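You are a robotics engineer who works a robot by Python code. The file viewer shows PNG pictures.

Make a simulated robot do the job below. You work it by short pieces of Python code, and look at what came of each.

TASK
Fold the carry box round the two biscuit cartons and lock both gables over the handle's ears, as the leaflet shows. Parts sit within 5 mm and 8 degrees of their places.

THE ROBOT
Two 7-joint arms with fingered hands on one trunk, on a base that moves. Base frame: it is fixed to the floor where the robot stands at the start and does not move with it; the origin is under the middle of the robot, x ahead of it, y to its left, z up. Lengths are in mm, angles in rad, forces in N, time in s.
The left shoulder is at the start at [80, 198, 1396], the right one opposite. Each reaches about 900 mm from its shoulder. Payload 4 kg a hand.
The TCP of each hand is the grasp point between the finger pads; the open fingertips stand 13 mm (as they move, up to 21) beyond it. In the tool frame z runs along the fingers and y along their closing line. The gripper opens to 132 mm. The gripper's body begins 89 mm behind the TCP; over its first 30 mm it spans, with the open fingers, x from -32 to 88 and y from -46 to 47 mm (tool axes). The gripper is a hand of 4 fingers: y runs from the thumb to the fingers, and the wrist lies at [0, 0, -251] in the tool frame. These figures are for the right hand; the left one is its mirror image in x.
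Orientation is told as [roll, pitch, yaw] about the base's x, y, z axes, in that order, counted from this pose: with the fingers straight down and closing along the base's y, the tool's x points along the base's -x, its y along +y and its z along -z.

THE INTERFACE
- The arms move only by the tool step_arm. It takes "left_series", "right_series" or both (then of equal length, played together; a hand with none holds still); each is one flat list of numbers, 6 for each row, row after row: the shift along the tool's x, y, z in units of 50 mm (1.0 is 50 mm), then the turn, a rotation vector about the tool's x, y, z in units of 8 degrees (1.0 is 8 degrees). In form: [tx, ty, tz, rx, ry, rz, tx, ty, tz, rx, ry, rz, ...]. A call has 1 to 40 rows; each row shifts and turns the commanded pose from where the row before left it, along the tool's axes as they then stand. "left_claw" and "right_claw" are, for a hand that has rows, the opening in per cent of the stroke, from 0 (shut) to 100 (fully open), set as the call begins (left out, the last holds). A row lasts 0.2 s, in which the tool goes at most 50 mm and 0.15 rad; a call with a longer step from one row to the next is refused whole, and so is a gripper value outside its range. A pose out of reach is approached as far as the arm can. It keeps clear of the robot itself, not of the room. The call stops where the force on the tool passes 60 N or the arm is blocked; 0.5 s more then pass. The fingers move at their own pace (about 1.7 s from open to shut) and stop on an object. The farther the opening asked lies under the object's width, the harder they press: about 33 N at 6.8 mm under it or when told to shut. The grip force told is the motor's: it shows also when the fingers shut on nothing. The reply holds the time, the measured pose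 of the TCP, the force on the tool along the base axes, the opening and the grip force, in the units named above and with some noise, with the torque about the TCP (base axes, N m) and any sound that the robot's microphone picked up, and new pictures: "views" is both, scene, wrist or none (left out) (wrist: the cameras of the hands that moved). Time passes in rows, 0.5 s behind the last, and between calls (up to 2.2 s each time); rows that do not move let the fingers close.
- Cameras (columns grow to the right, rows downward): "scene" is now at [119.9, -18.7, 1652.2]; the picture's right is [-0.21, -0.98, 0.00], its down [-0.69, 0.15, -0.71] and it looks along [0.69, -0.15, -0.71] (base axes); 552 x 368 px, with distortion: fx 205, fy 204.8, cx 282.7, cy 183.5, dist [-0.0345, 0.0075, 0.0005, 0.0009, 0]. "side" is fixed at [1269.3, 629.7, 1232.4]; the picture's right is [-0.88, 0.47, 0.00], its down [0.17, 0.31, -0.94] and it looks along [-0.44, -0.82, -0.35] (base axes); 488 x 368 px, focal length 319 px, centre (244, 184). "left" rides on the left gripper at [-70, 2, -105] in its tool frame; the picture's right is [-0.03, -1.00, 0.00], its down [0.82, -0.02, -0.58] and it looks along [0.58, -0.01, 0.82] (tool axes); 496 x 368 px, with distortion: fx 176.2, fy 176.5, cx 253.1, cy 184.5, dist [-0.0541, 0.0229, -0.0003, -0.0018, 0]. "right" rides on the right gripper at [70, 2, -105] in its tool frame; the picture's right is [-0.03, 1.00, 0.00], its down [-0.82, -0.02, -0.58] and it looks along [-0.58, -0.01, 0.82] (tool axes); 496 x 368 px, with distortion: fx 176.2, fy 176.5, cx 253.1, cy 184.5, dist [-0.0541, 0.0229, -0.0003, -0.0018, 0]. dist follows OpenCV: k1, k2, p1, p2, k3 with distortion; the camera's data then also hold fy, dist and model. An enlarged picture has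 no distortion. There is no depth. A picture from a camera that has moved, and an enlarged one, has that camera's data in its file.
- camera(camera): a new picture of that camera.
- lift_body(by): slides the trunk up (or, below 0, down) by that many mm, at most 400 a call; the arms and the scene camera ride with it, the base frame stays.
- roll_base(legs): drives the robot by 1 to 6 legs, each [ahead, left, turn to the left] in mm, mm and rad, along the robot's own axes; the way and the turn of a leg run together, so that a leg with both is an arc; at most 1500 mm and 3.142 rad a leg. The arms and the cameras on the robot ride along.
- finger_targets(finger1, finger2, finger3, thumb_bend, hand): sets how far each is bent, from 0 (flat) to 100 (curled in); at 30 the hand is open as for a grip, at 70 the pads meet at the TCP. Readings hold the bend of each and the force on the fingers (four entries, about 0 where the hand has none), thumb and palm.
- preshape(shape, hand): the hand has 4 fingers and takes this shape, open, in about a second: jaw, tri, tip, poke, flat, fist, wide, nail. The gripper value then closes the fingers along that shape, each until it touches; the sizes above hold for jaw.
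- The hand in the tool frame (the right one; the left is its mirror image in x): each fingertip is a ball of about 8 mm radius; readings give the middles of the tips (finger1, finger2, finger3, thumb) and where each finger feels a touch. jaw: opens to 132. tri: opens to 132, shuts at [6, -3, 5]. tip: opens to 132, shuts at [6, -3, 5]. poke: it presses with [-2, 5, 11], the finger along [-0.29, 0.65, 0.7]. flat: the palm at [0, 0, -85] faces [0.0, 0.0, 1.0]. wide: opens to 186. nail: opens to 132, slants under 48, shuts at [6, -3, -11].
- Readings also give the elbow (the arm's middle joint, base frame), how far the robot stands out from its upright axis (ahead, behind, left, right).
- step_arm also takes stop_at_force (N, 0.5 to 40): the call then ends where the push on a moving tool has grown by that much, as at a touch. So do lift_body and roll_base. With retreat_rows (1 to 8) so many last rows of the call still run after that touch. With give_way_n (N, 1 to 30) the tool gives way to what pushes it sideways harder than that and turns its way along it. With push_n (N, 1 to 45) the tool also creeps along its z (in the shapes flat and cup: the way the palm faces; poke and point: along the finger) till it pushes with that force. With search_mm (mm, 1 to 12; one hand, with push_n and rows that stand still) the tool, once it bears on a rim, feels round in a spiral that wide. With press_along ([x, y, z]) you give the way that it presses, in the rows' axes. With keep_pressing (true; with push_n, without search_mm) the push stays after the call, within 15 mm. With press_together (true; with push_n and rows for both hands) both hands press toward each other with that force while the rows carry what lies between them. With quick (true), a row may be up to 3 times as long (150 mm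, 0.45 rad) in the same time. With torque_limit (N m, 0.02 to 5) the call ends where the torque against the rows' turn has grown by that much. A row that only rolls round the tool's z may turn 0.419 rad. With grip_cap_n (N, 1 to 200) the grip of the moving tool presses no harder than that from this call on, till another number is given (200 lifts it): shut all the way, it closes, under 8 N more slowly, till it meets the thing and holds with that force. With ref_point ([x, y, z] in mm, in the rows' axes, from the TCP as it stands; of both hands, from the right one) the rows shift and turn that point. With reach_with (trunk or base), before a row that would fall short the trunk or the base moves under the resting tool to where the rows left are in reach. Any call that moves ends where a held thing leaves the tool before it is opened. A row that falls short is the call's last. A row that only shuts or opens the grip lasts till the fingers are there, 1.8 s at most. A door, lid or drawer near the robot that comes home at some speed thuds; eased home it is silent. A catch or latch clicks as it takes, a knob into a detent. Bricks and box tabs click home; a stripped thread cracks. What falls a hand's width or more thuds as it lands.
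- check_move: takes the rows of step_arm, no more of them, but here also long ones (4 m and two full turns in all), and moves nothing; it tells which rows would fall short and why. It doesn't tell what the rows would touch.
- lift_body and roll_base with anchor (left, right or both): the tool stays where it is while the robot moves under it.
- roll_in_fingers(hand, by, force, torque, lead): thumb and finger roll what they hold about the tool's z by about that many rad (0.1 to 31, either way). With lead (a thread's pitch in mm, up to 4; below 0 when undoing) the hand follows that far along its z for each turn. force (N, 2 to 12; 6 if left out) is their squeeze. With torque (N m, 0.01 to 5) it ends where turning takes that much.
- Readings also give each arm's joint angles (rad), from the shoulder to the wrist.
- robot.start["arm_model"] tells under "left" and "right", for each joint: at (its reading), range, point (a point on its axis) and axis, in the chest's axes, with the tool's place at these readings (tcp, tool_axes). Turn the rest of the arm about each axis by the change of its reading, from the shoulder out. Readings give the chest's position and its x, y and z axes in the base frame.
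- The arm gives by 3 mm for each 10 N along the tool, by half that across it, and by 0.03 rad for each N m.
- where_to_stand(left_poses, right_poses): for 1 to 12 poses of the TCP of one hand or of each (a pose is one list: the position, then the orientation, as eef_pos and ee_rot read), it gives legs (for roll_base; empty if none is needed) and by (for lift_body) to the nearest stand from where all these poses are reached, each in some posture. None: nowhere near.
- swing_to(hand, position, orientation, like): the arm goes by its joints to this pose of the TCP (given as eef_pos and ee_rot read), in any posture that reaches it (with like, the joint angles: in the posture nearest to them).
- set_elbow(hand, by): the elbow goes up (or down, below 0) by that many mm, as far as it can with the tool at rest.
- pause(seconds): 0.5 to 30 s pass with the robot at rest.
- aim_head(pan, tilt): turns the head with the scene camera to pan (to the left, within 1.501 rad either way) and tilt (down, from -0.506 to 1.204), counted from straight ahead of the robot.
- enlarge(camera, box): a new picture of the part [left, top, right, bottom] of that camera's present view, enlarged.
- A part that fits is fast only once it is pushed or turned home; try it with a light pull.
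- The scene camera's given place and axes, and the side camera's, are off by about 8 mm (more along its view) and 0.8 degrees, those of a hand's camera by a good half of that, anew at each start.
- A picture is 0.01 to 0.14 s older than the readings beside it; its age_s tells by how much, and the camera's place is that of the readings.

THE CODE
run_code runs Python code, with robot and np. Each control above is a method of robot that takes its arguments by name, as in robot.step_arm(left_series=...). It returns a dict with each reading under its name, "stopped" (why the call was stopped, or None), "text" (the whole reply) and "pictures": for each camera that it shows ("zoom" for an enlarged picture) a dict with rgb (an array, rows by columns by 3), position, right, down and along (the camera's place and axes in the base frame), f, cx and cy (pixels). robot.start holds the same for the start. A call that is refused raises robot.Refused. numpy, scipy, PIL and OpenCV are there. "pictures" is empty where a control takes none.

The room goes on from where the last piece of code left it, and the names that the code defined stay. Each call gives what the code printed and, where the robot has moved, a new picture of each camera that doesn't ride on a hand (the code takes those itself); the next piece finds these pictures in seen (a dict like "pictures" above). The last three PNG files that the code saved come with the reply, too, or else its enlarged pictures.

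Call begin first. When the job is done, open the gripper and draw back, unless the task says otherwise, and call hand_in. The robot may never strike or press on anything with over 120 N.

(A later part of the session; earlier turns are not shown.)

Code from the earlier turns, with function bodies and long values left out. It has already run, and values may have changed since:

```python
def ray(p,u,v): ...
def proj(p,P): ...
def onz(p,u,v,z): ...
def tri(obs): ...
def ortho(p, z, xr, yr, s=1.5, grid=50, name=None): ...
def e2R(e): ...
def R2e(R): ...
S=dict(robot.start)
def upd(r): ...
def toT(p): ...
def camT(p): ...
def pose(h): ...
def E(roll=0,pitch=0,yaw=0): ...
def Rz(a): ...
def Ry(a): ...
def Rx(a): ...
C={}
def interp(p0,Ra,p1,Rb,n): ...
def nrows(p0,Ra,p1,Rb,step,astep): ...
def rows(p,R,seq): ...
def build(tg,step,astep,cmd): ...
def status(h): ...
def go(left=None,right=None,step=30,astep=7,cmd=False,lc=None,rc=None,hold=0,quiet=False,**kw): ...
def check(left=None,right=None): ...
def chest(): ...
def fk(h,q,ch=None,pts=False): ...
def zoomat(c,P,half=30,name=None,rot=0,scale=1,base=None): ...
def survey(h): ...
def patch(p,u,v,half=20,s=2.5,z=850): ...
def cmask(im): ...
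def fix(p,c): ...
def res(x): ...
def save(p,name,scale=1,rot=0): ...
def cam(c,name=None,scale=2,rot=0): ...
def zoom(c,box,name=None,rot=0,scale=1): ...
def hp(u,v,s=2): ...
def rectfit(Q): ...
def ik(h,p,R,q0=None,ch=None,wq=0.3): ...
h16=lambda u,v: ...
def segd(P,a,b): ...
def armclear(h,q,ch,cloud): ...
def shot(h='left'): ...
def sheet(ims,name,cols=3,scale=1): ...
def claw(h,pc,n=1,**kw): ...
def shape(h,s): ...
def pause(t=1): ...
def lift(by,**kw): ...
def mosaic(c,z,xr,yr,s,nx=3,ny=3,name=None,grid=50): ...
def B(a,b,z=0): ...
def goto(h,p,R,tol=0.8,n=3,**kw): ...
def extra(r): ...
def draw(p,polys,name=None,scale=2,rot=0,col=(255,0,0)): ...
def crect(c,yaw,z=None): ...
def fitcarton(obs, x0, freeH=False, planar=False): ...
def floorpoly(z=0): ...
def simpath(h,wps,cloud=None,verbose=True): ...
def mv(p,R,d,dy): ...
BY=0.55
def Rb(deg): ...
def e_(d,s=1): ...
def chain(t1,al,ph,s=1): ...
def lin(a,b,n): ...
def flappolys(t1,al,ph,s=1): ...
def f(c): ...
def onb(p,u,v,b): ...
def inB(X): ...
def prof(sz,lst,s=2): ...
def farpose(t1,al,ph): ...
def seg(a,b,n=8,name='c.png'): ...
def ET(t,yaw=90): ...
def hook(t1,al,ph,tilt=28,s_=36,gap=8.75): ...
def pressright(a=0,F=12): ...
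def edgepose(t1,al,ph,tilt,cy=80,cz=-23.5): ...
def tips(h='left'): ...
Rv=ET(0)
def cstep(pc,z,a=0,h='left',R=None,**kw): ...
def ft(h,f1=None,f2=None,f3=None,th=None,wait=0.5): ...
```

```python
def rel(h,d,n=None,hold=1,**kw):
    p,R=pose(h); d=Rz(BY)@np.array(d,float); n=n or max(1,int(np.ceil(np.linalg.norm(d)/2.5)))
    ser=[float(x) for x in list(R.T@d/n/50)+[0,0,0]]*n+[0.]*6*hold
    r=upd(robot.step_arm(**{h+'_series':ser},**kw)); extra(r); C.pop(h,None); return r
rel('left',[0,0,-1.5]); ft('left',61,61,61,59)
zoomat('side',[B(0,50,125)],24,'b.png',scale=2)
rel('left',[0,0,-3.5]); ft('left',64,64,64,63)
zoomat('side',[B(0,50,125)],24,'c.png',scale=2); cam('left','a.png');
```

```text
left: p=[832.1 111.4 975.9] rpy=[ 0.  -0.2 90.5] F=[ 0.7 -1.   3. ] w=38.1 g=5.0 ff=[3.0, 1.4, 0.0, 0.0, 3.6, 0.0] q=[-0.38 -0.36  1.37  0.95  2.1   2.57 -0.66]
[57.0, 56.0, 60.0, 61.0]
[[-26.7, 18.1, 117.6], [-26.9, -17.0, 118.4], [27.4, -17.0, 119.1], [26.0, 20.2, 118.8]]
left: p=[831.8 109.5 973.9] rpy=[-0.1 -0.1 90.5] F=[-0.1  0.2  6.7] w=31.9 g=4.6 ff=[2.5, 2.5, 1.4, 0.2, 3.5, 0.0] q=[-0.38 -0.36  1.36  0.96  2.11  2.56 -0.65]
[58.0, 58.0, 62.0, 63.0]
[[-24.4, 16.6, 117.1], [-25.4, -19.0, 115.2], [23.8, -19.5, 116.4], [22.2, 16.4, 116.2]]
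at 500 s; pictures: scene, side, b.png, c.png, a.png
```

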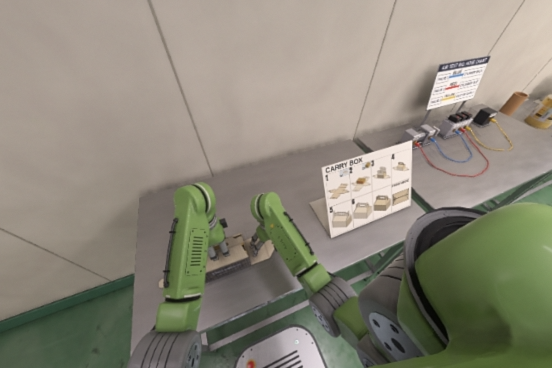

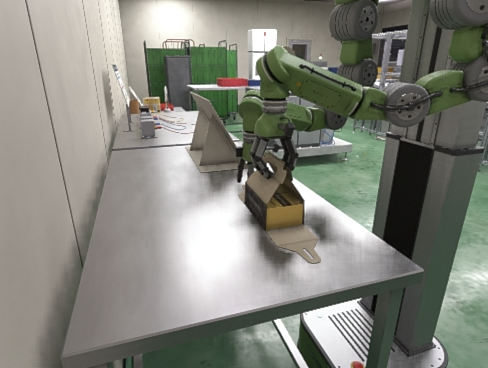

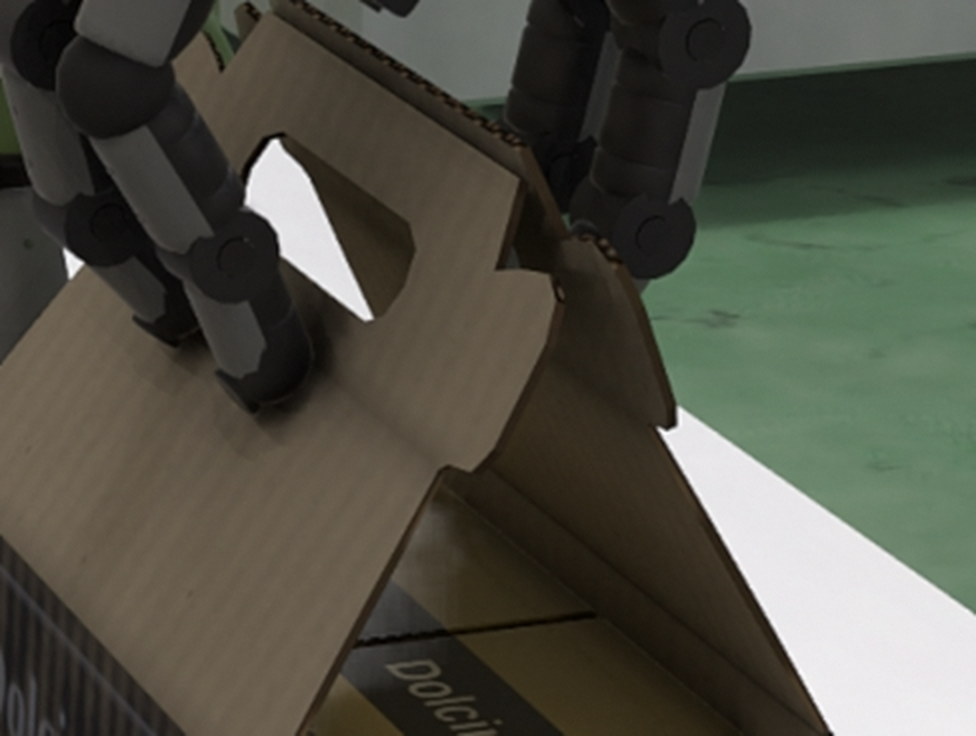

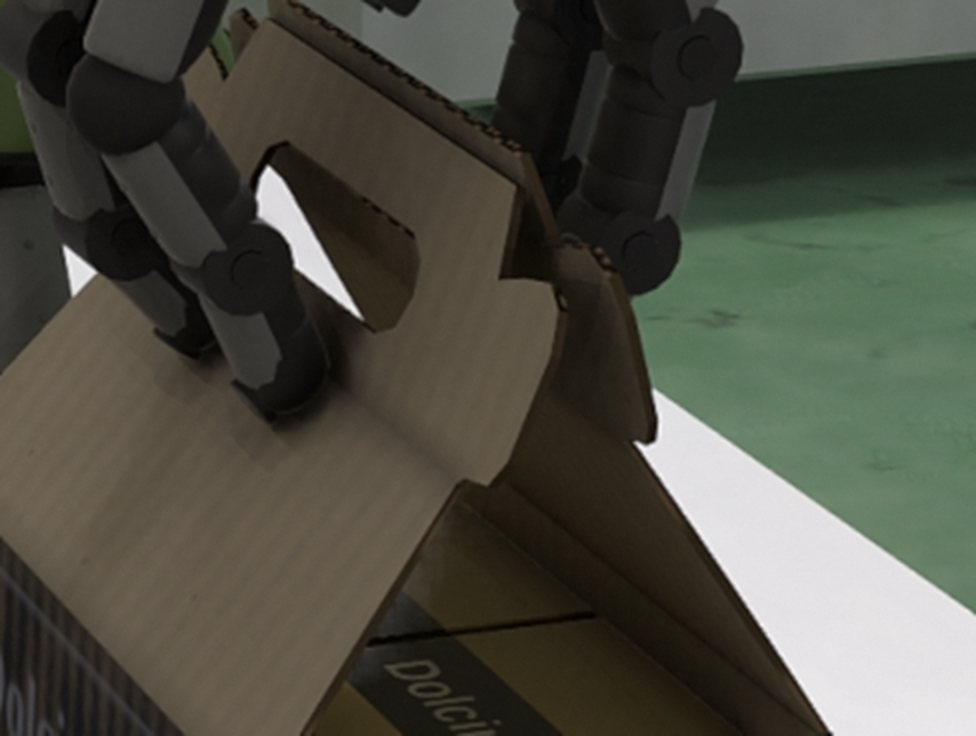

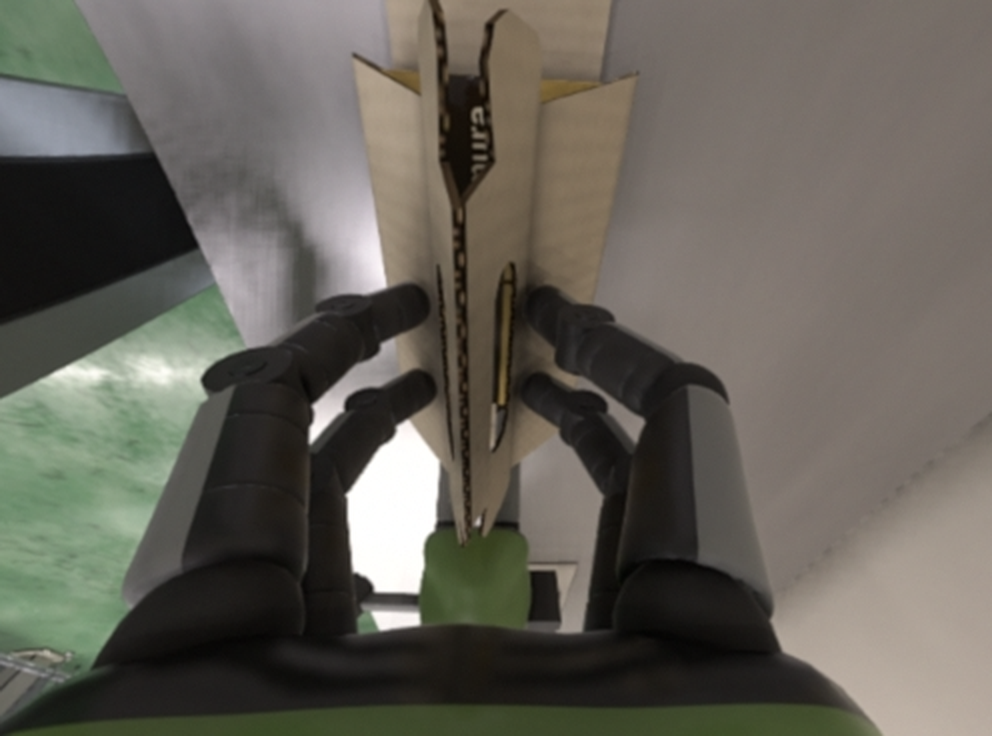

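```python
rel('left',[0,0,-1],grip_cap_n=30); ft('left',63,63,63,63)
zoomat('side',[B(0,50,125)],24,'b.png',scale=2)
rel('left',[0,0,-2.5]); ft('left',66,66,65,65)
zoomat('side',[B(0,50,125)],24,'c.png',scale=2); cam('left','a.png');
```

```text
left: p=[831.4 111.  971.8] rpy=[ 0.  -0.1 90.5] F=[-1.7  0.2  4.5] w=24.9 g=4.1 ff=[2.6, 2.9, 1.0, 0.0, 2.8, 0.0] q=[-0.37 -0.36  1.35  0.96  2.11  2.56 -0.65]
[62.0, 61.0, 62.0, 62.0]
[[-19.9, 18.3, 113.6], [-19.9, -17.1, 114.5], [22.0, -17.7, 114.6], [21.2, 19.5, 116.7]]
left: p=[832.3 111.8 969.1] rpy=[-0.2  0.2 90.4] F=[-2.3 -0.4  5.1] w=17.7 g=3.3 ff=[0.0, 4.7, 0.5, 0.1, 1.7, 0.0] q=[-0.37 -0.36  1.34  0.97  2.12  2.55 -0.64]
[66.0, 65.0, 65.0, 65.0]
[[-12.2, 19.0, 112.0], [-12.7, -16.5, 110.9], [20.8, -16.1, 114.3], [20.9, 20.8, 112.1]]
at 506 s; pictures: scene, side, b.png, c.png, a.png
```

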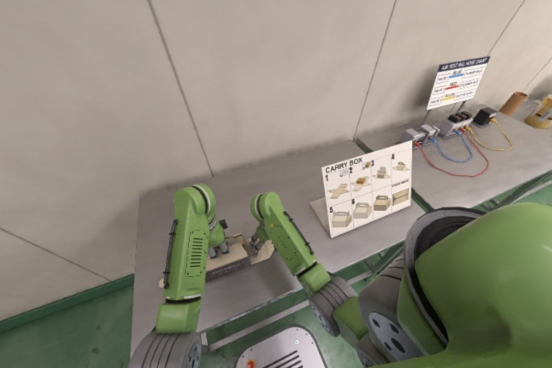

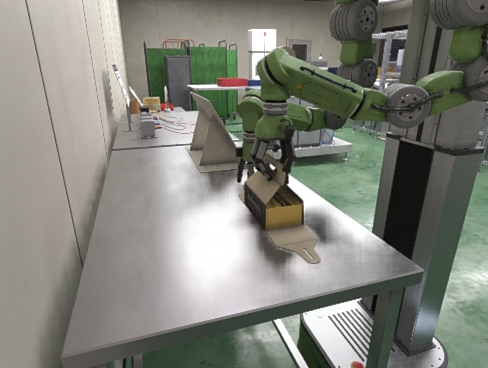

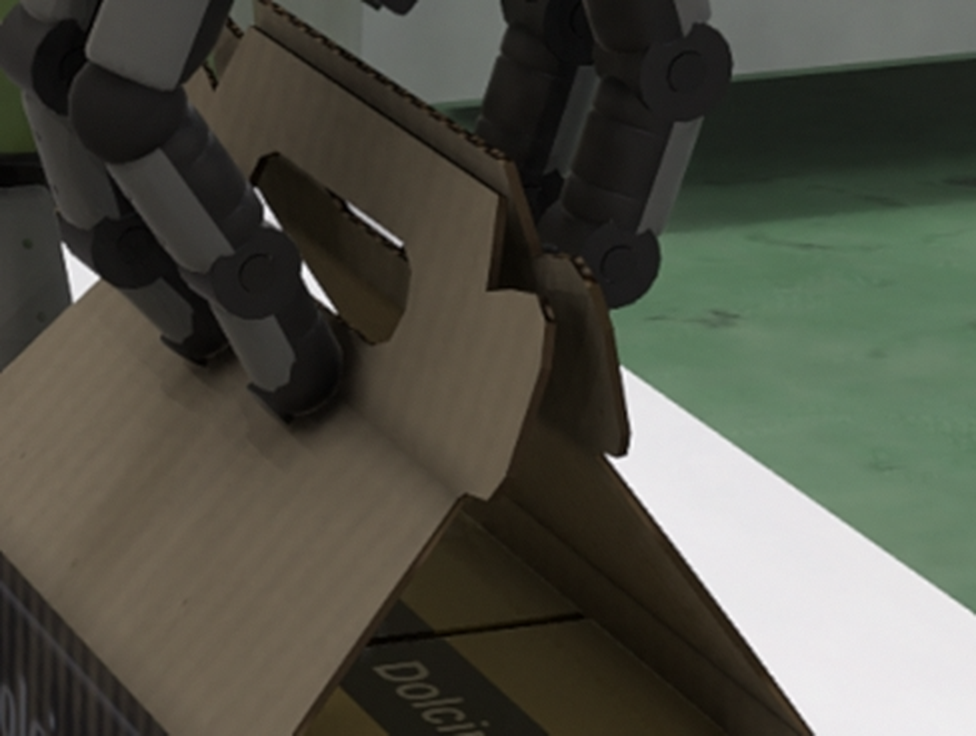

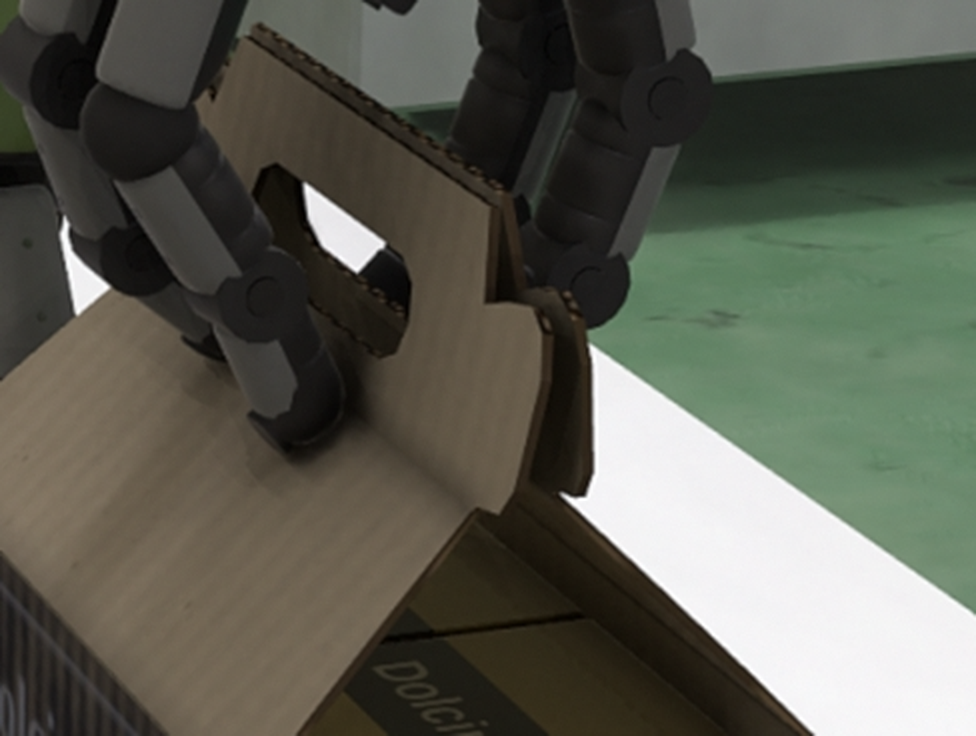

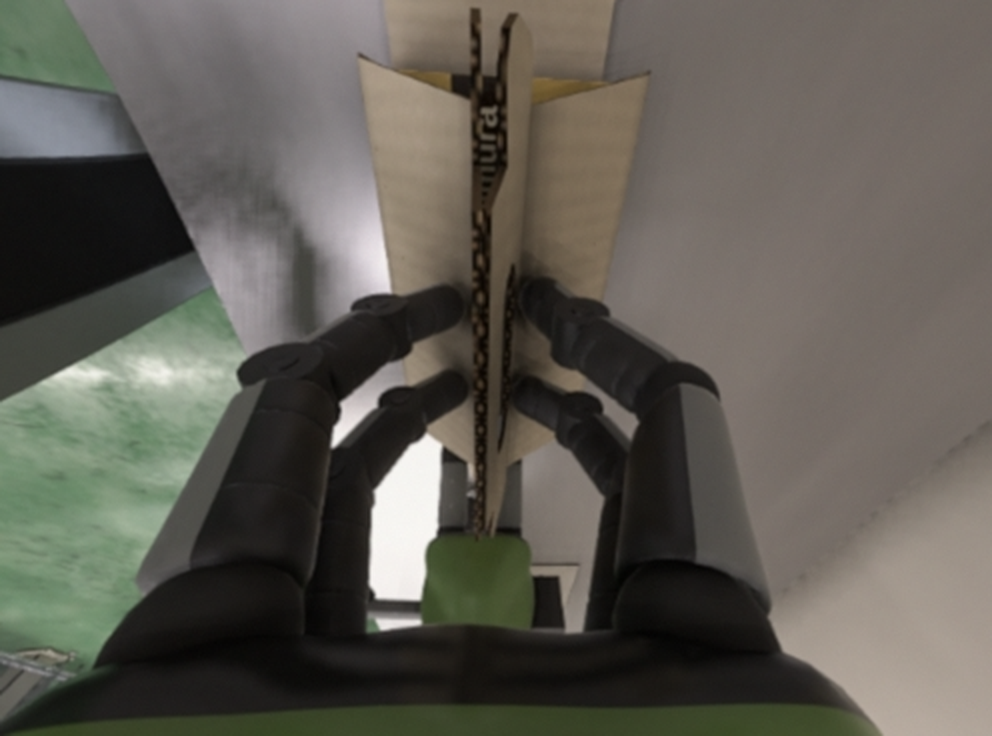

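```python
rel('left',[-1,0,-2]); ft('left',None,None,68,68)
zoomat('side',[B(0,50,125)],24,'b.png',scale=2)
rel('left',[0,0,-1.5]); ft('left',72,72,72,72,wait=1)
sz=zoomat('side',[B(0,50,90)],40,'c.png',scale=2); cam('left','a.png');
```

```text
left: p=[831.8 109.8 966.9] rpy=[-0.1  0.  90.2] F=[0.8 0.2 4.4] w=12.0 g=4.3 ff=[0.0, 4.4, 0.5, 0.0, 3.7, 0.1] q=[-0.37 -0.36  1.33  0.98  2.13  2.54 -0.64]
[66.0, 66.0, 66.0, 70.0]
[[-12.7, 17.1, 109.9], [-11.6, -19.2, 110.3], [16.2, -19.5, 109.6], [14.6, 18.2, 108.1]]
left: p=[832.6 109.8 966.2] rpy=[-0.2 -0.2 90.2] F=[1.2 0.3 5.8] w=0.0 g=21.3 ff=[15.0, 9.8, 5.0, 0.0, 13.5, 0.0] q=[-0.38 -0.35  1.33  0.97  2.12  2.54 -0.64]
[67.0, 66.0, 74.0, 75.0]
[[-9.9, 17.9, 108.9], [-10.3, -18.9, 108.5], [3.9, -18.7, 113.4], [3.4, 17.2, 113.1]]
at 512 s; pictures: scene, side, b.png, c.png, a.png
```

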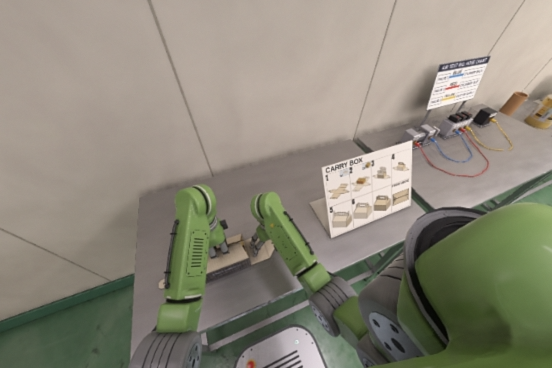

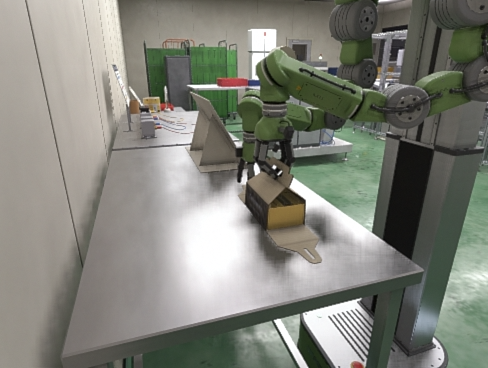

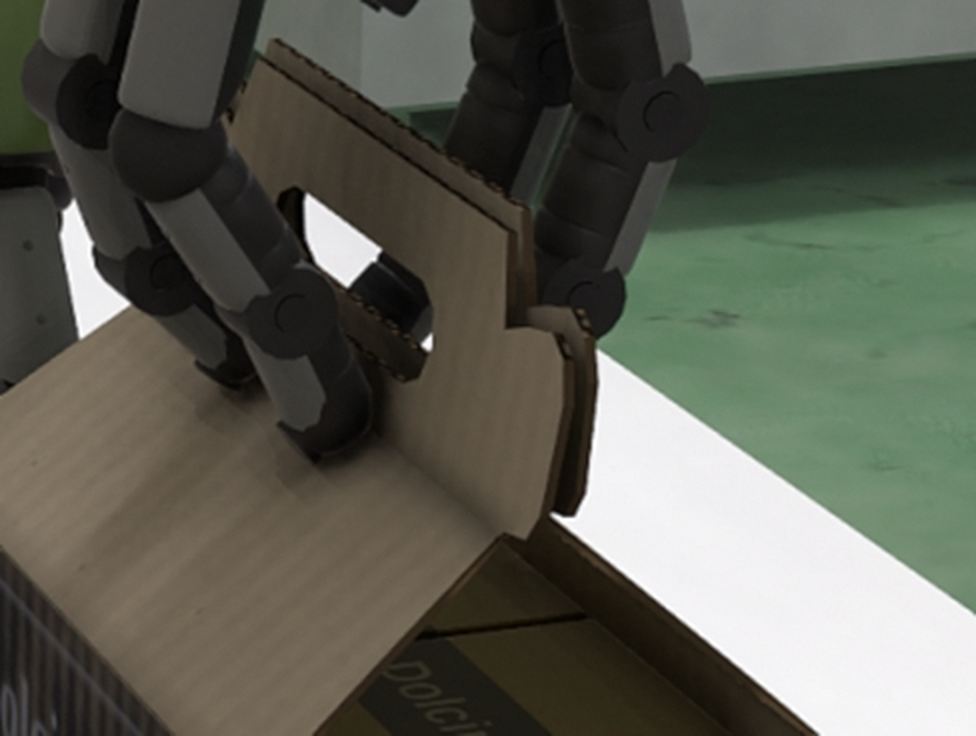

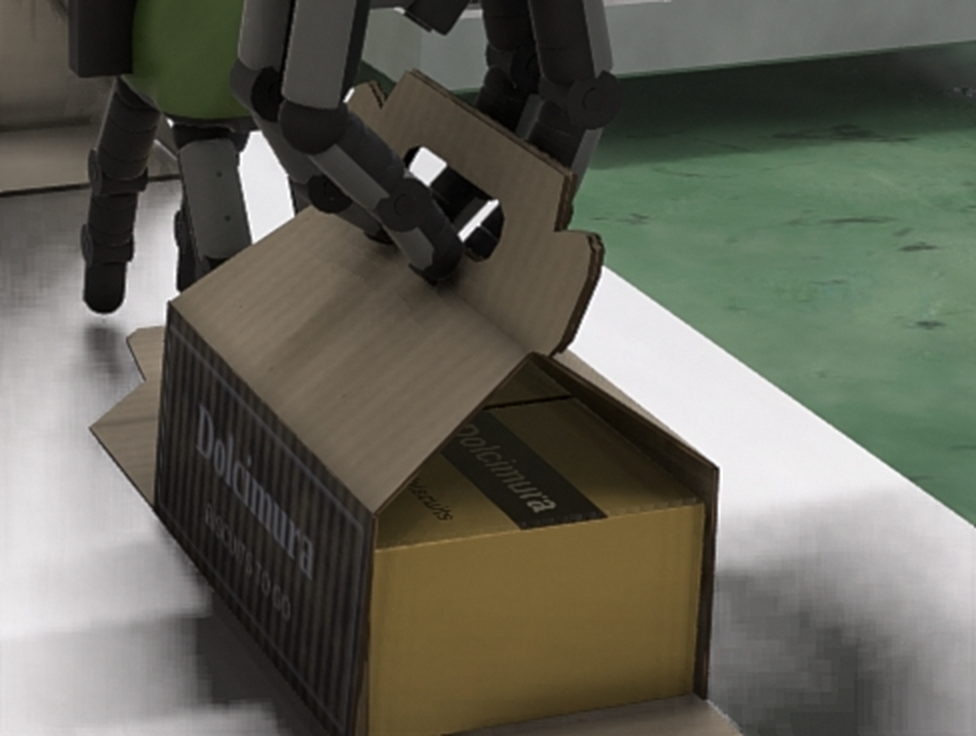

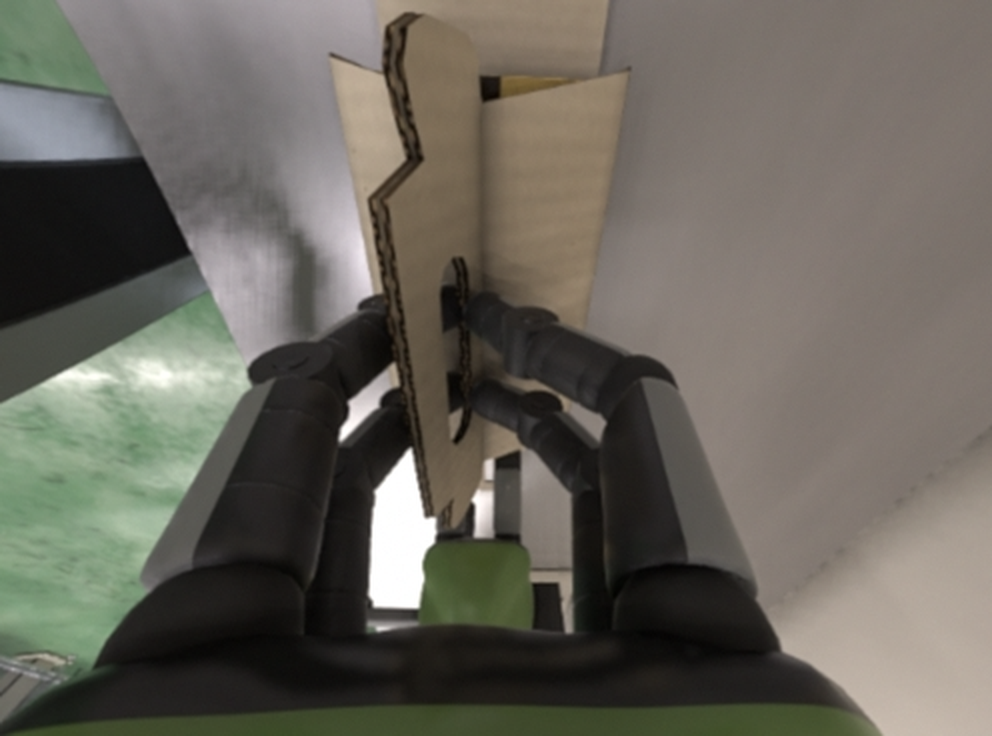

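```python
ft('left',None,None,68,67)
ft('left',69,69,69,68,wait=1)
sz=zoomat('side',[B(0,50,90)],40,'c.png',scale=2); cam('left','a.png'); print(S['left_touch'])
```

```text
left: p=[830.8 111.7 964.7] rpy=[-0.1 -0.2 90.5] F=[0.8 0.6 3.3] w=21.5 g=1.2 ff=[1.6, 0.1, 1.1, 0.1, 0.0, 0.0] q=[-0.38 -0.36  1.32  0.98  2.13  2.54 -0.63]
[66.0, 66.0, 63.0, 64.0]
[[-12.8, 19.3, 107.4], [-13.0, -16.6, 107.2], [20.2, -17.5, 104.5], [24.4, 18.7, 105.5]]
left: p=[831.  111.7 965. ] rpy=[-0.1  0.1 90.4] F=[-0.2 -0.   2.2] w=8.4 g=3.3 ff=[0.3, 3.7, 2.6, 0.1, 0.1, 0.0] q=[-0.37 -0.36  1.32  0.98  2.13  2.53 -0.63]
[68.0, 68.0, 69.0, 68.0]
[[-11.4, 18.4, 108.3], [-9.4, -17.0, 107.6], [10.9, -17.7, 109.3], [13.1, 19.0, 107.4]]
[[-17.9, 3.7, 2.9], [19.0, 8.7, 10.4], [15.5, -10.1, 14.5], None]
at 516 s; pictures: scene, side, c.png, a.png
```

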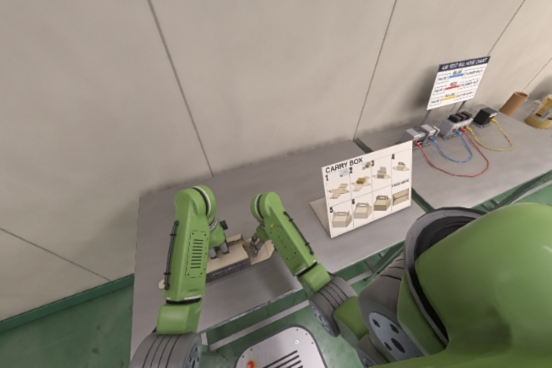

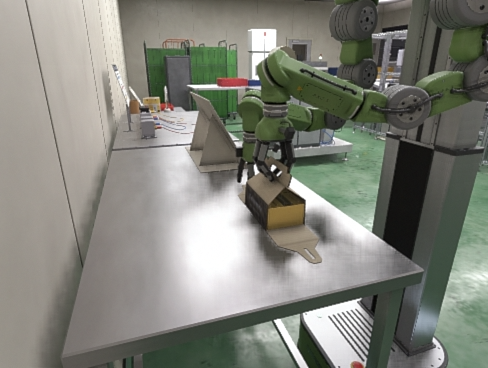

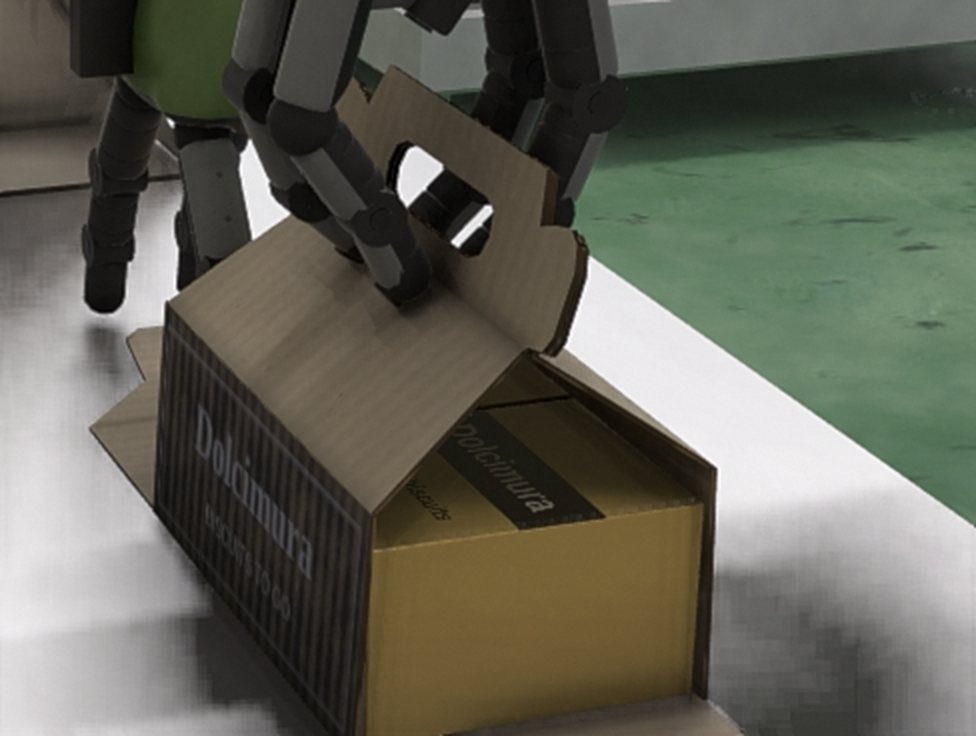

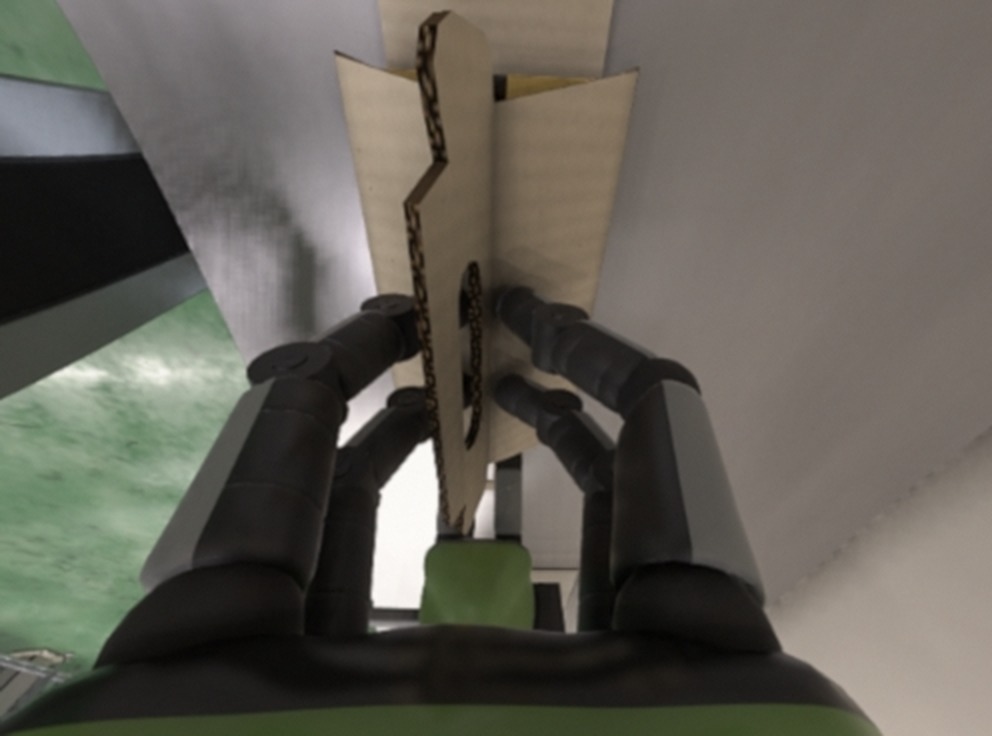

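```python
prof(sz,[((708,698),84.7),((718,466),84.7),((532,351),71.7),((374,513),84.7)]);
prof(sz,[((532,351),71.7),((553,173),54)]);
prof(sz,[((157,505),-84.7),((168,302),-84.7)]);
g=cam('left')
print('ridge',inB(tri([(sz,*hp(532,351)),(g,*hp(492,101))])[0]), 'top',inB(tri([(sz,*hp(553,173)),(g,*hp(410,203))])[0]),'wall tops',inB(tri([(sz,*hp(718,466)),(g,*hp(335,51))])[0]),inB(tri([(sz,*hp(374,513)),(g,*hp(639,68))])[0]))
cam('right','a.png');
```

```text
[-53.7  84.7  -1.9] 
[-51.5  84.7  68.3]  len 70.3 ang 88.2
[ -0.9  71.7 102.9]  len 61.3 ang 34.4
[48.6 84.7 68.8]  len 60.1 ang -34.5
[ -0.9  71.7 102.9] 
[-13.4  54.  145.5]  len 44.4 ang 106.4
[ 50.  -84.7   0. ] 
[ 46.5 -84.7  68.3]  len 68.3 ang 93.0
ridge [  1.84  76.7  105.03] top [-11.85  58.63 147.06] wall tops [-48.7   89.4   70.58] [49.92 88.33 70.46]
at 516 s; pictures: a.png
```

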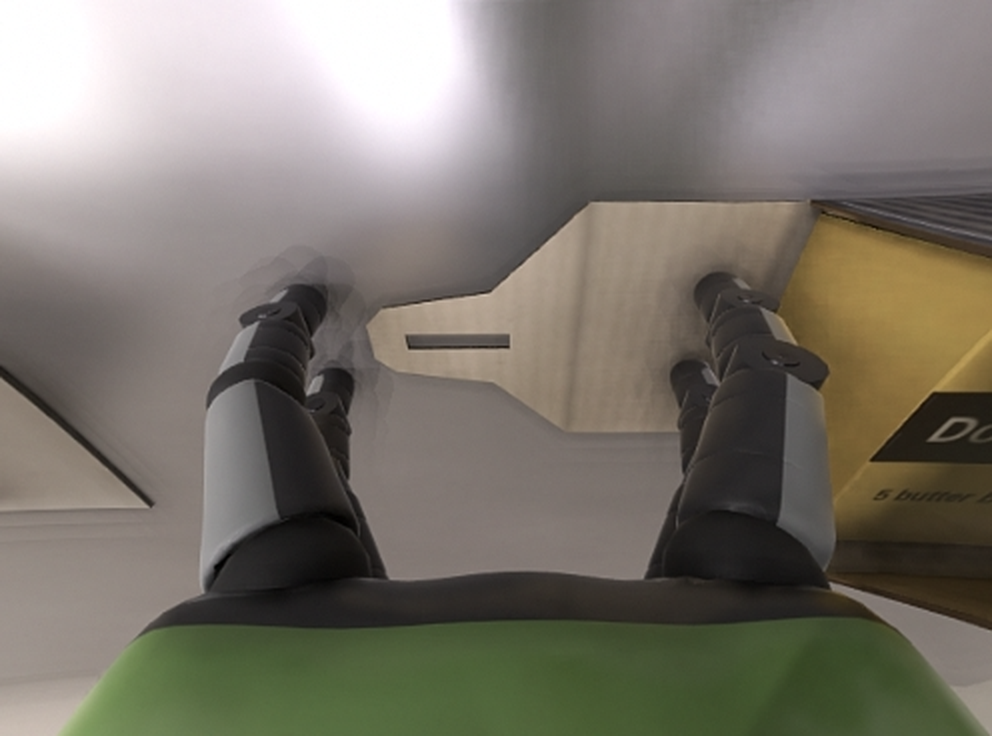

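```python
def hstate(name='a.png'):
    g=cam('left',name); return g
def roll(h,deg,piv=5,n=None,hold=2,**kw):
    # turn about the box's long axis through a point piv mm beyond the TCP; + moves the wrist away from the robot
    p,R=pose(h); c=p+R[:,2]*piv; n=n or max(1,int(np.ceil(abs(deg)/2)))
    seq=[(c+Rb(deg*i/n)@(p-c),Rb(deg*i/n)@R) for i in range(1,n+1)]
    r=upd(robot.step_arm(**{h+'_series':rows(p,R,seq)+[0.]*6*hold},**kw)); extra(r); C.pop(h,None); status(h); return r
p,R=pose('left'); check(left=(p,Rb(28)@R))
ft('left',70,70,70,70,wait=1); print(S['left_touch'])
roll('left',12); print(S['left_touch'])
sz=zoomat('side',[B(0,50,90)],40,'c.png',scale=2); g=cam('left','a.png')
```

```text
every row is in reach
left fingertips at the last pose, as now bent (base frame): [[828.0, -18.0, 966.0], [823.0, -54.0, 965.0], [841.0, -57.0, 956.0], [849.0, -22.0, 954.0]]
left: p=[831.1 110.8 967.1] rpy=[-0.4  0.2 90.7] F=[-0.6  0.6  4.9] w=1.6 g=12.9 ff=[5.8, 6.0, 12.5, 0.0, 1.3, 0.0] q=[-0.37 -0.36  1.32  0.99  2.13  2.53 -0.62]
[70.0, 70.0, 68.0, 69.0]
[[-6.5, 17.9, 109.7], [-6.4, -17.7, 108.9], [11.7, -17.4, 109.0], [10.6, 18.6, 110.8]]
[[-18.4, 2.6, 6.9], [18.6, 2.9, 4.5], [15.8, -10.3, 15.7], [-17.5, -1.8, 5.8]]
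left: p=[833.2 111.1 967.5] rpy=[11.7  0.1 90.7] F=[-0.2  2.2  5.2] w=5.1 g=6.6 ff=[3.1, 3.5, 6.8, 0.0, 0.1, 0.0] q=[-0.33 -0.16  1.37  0.6   2.09  2.68 -0.76]
[[-19.0, 6.1, 6.1], [18.8, 7.0, 4.5], [16.0, -6.7, 14.8], None]
at 521 s; pictures: scene, side, c.png, a.png
```

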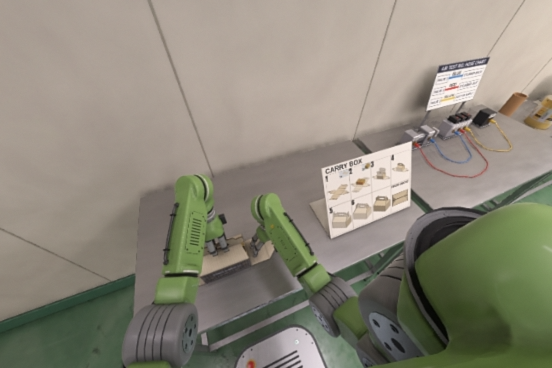

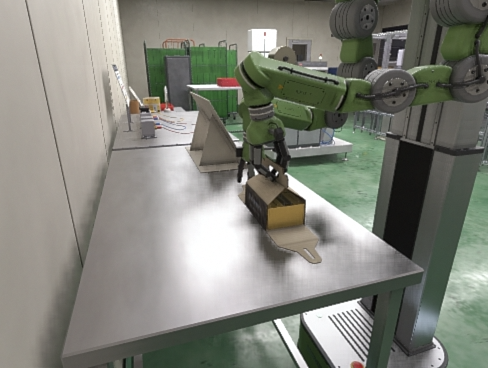

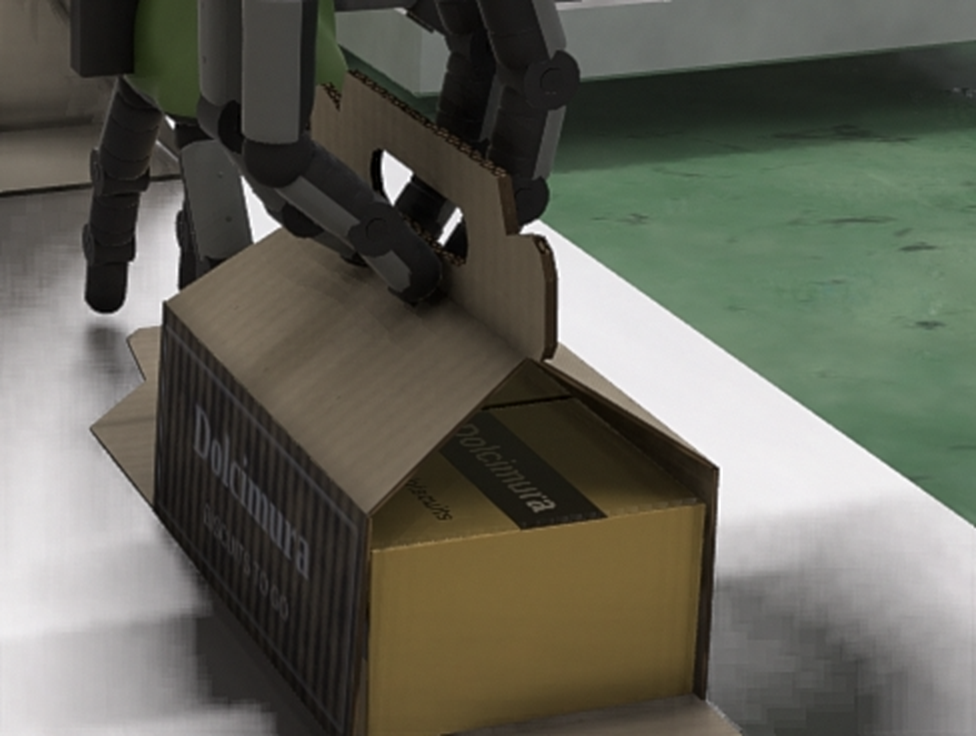

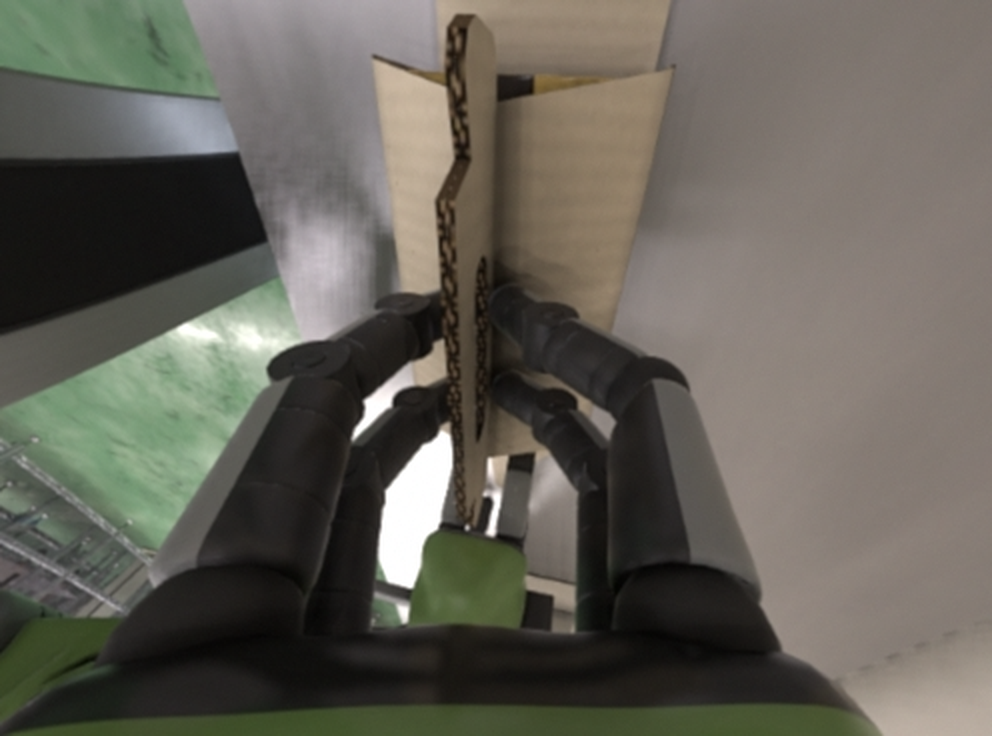

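```python
prof(sz,[((531,359),71.7),((507,176),54)]);
roll('left',8)
sz=zoomat('side',[B(0,50,90)],40,'b.png',scale=2)
ft('left',68,68,68,67)
roll('left',-20); print(S['left_touch'])
sz=zoomat('side',[B(0,50,90)],40,'c.png',scale=2); g=cam('left','a.png')
```

```text
[ -0.7  71.7 100.6] 
[  0.  54. 146.]  len 45.3 ang 89.1
left: p=[834.  110.4 966.1] rpy=[19.7  0.1 90.8] F=[-0.2  1.1  5. ] w=4.7 g=6.0 ff=[2.7, 3.3, 5.2, 0.0, 0.9, 0.1] q=[-0.3   0.    1.35  0.33  2.13  2.68 -0.78]
left: p=[833.8 109.5 965.1] rpy=[19.8  0.2 90.4] F=[-1.8  0.2  2.2] w=9.3 g=2.3 ff=[0.4, 0.8, 2.8, 0.1, 0.0, 0.0] q=[-0.3   0.    1.35  0.32  2.13  2.68 -0.78]
[67.0, 67.0, 68.0, 68.0]
[[-10.1, 16.8, 112.4], [-9.7, -18.9, 113.4], [11.9, -18.8, 104.5], [13.9, 18.1, 104.5]]
left: p=[830.3 111.8 966.2] rpy=[ 0.1  0.1 90.4] F=[-0.2  0.2  1.1] w=10.4 g=0.7 ff=[1.1, 0.3, 1.0, 0.0, 0.0, 0.1] q=[-0.38 -0.39  1.4   0.88  2.22  2.41 -0.54]
[[-14.5, 12.8, 15.3], [23.0, 10.9, 14.1], [18.4, -0.1, 5.4], None]
at 529 s; pictures: scene, side, b.png, c.png, a.png
```

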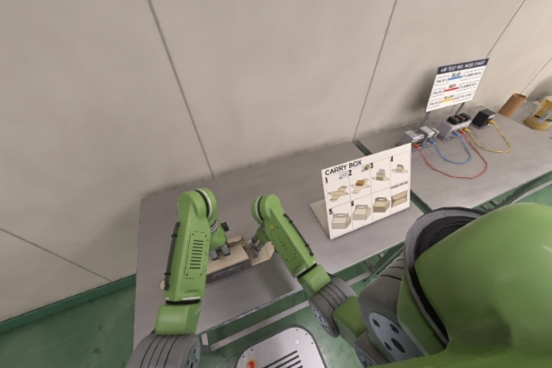

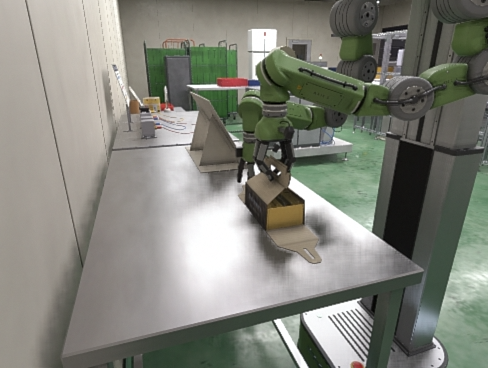

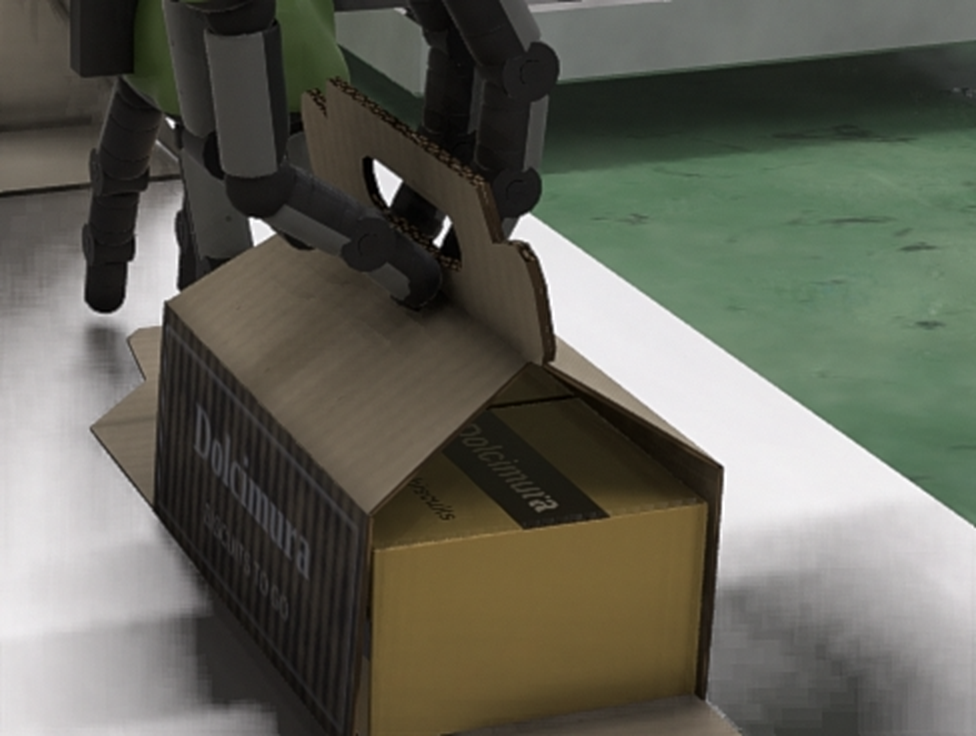

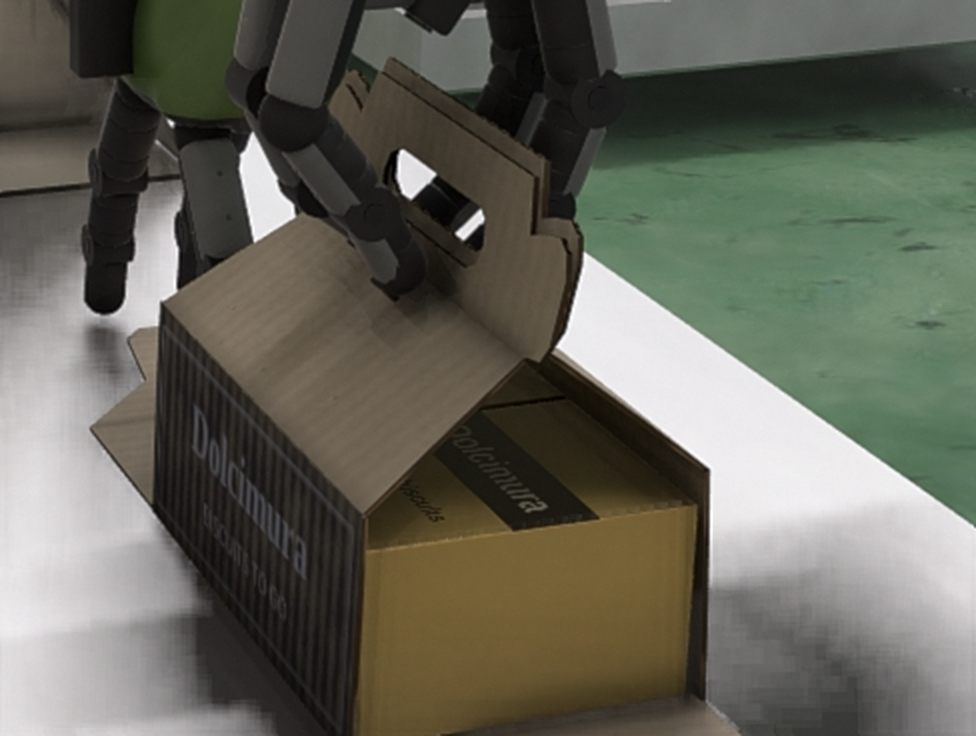

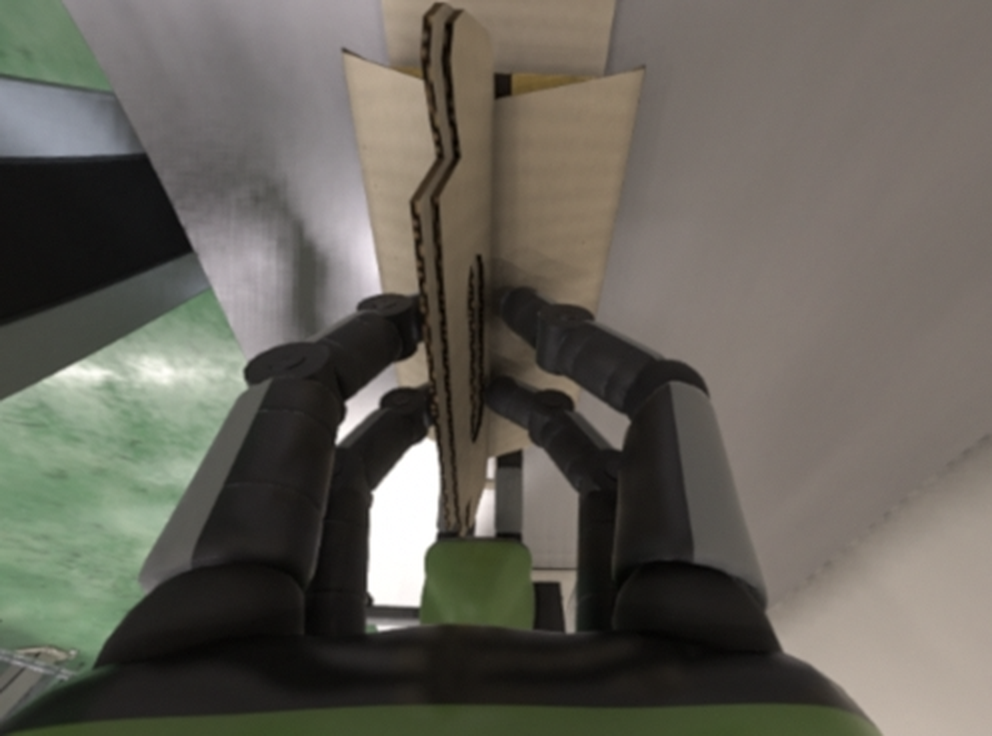

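```python
def Ra(deg): return Rz(BY)@Rx(deg)@Rz(-BY)   # about the box's cross axis; + makes a down-pointing tool point to the left
cp,cR=chest(); print(cp)
def tryik(h,p,R,label,ch=None):
    for br in(1,-1):
        best=None
        for q7 in(-2,0,2):
            q,e,ea=ik(h,p,R,q0=[0,-0.3,1.2,1.0,br*2.1,br*2.3,q7],ch=ch,wq=0.1)
            if best is None or e+ea<best[1]+best[2]: best=(q,e,ea)
        print(label,h,br,round(best[1]),round(best[2]),best[0])
for h,s in(('right',-1),('left',1)):
    for th in(0,20,38):
        tryik(h,B(0,s*(84.7+126*np.cos(np.radians(th))),126*np.sin(np.radians(th))),Ra(s*th)@E(0,0,90+BY),f'lift{th}')
    for tl,b,z in((30,205,40),(45,150,130),(65,70,140),(45,70,140)):
        tryik(h,B(0,s*b,z),Ra(-s*tl)@E(0,0,90+BY),f'push{tl}')
```

```text
[ 382.16   59.2  1373.1 ]
lift0 right 1 0 0 [-0.1  -0.41  1.08  0.99  2.46  2.05 -0.59]
lift0 right -1 0 0 [-0.1  -0.49  1.31  0.75  0.62 -1.92 -2.43]
lift20 right 1 0 0 [-0.34 -0.39  1.24  0.82  2.01  2.23 -0.52]
lift20 right -1 0 0 [-0.34 -0.45  1.43  0.61  0.39 -2.11 -2.11]
lift38 right 1 0 0 [-0.54 -0.24  1.32  0.49  1.63  2.41 -0.49]
lift38 right -1 0 0 [-0.54 -0.25  1.42  0.35  0.28 -2.34 -1.82]
push30 right 1 0 0 [ 0.22 -0.36  1.04  1.01  2.86  2.24 -0.94]
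push30 right -1 30 14 [ 0.32 -0.45  1.66  0.03  1.17 -1.69  3.  ]
push45 right 1 0 0 [ 0.21 -0.09  0.51  1.56  2.86  2.7  -0.98]
push45 right -1 113 79 [ 0.34  0.26 -0.21  1.31 -2.86 -2.86 -1.76]
push65 right 1 20 17 [ 0.08  0.35 -0.21  1.88  2.86  2.86 -0.98]
push65 right -1 0 0 [ 0.13 -0.5   1.38  0.64 -2.72  2.07 -0.8 ]
push45 right 1 5 3 [-0.02  0.3  -0.21  2.04  2.86  2.66 -0.7 ]
push45 right -1 85 83 [ 0.13  0.34 -0.21  1.08 -2.86 -2.86 -1.92]
lift0 left 1 0 0 [ 0.17 -0.42  1.11  0.96  2.46  2.03 -0.84]
lift0 left -1 0 0 [ 0.17 -0.49  1.29  0.78  0.63 -1.93 -2.68]
lift20 left 1 0 0 [-0.08 -0.5   1.27  0.92  2.06  2.12 -0.69]
lift20 left -1 0 0 [-0.08 -0.55  1.41  0.78  0.33 -2.04 -2.4 ]
lift38 left 1 0 0 [-0.31 -0.46  1.37  0.71  1.68  2.27 -0.6 ]
lift38 left -1 0 0 [-0.31 -0.47  1.41  0.65  0.16 -2.24 -2.11]
push30 left 1 0 0 [ 0.47 -0.21  0.92  0.99  2.69  2.46 -1.29]
push30 left -1 17 10 [ 0.53 -0.39  1.66  0.03  1.12 -1.84  3.  ]
push45 left 1 0 0 [ 0.46 -0.25  1.05  1.01  2.65  2.86 -1.44]
push45 left -1 49 19 [ 0.55 -0.38  1.66  0.03  1.52 -2.04  3.  ]
push65 left 1 13 10 [ 0.36 -0.2   0.96  0.96  2.86  2.86 -1.36]
push65 left -1 5 2 [ 0.39 -0.4   1.66  0.07 -2.86  2.22 -1.18]
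push45 left 1 0 0 [ 0.27 -0.26  0.87  1.32  2.86  2.68 -1.04]
push45 left -1 124 75 [ 0.42  0.24 -0.21  1.45 -2.86 -2.86 -1.63]
at 529 s; pictures: none, as the robot has not moved
```

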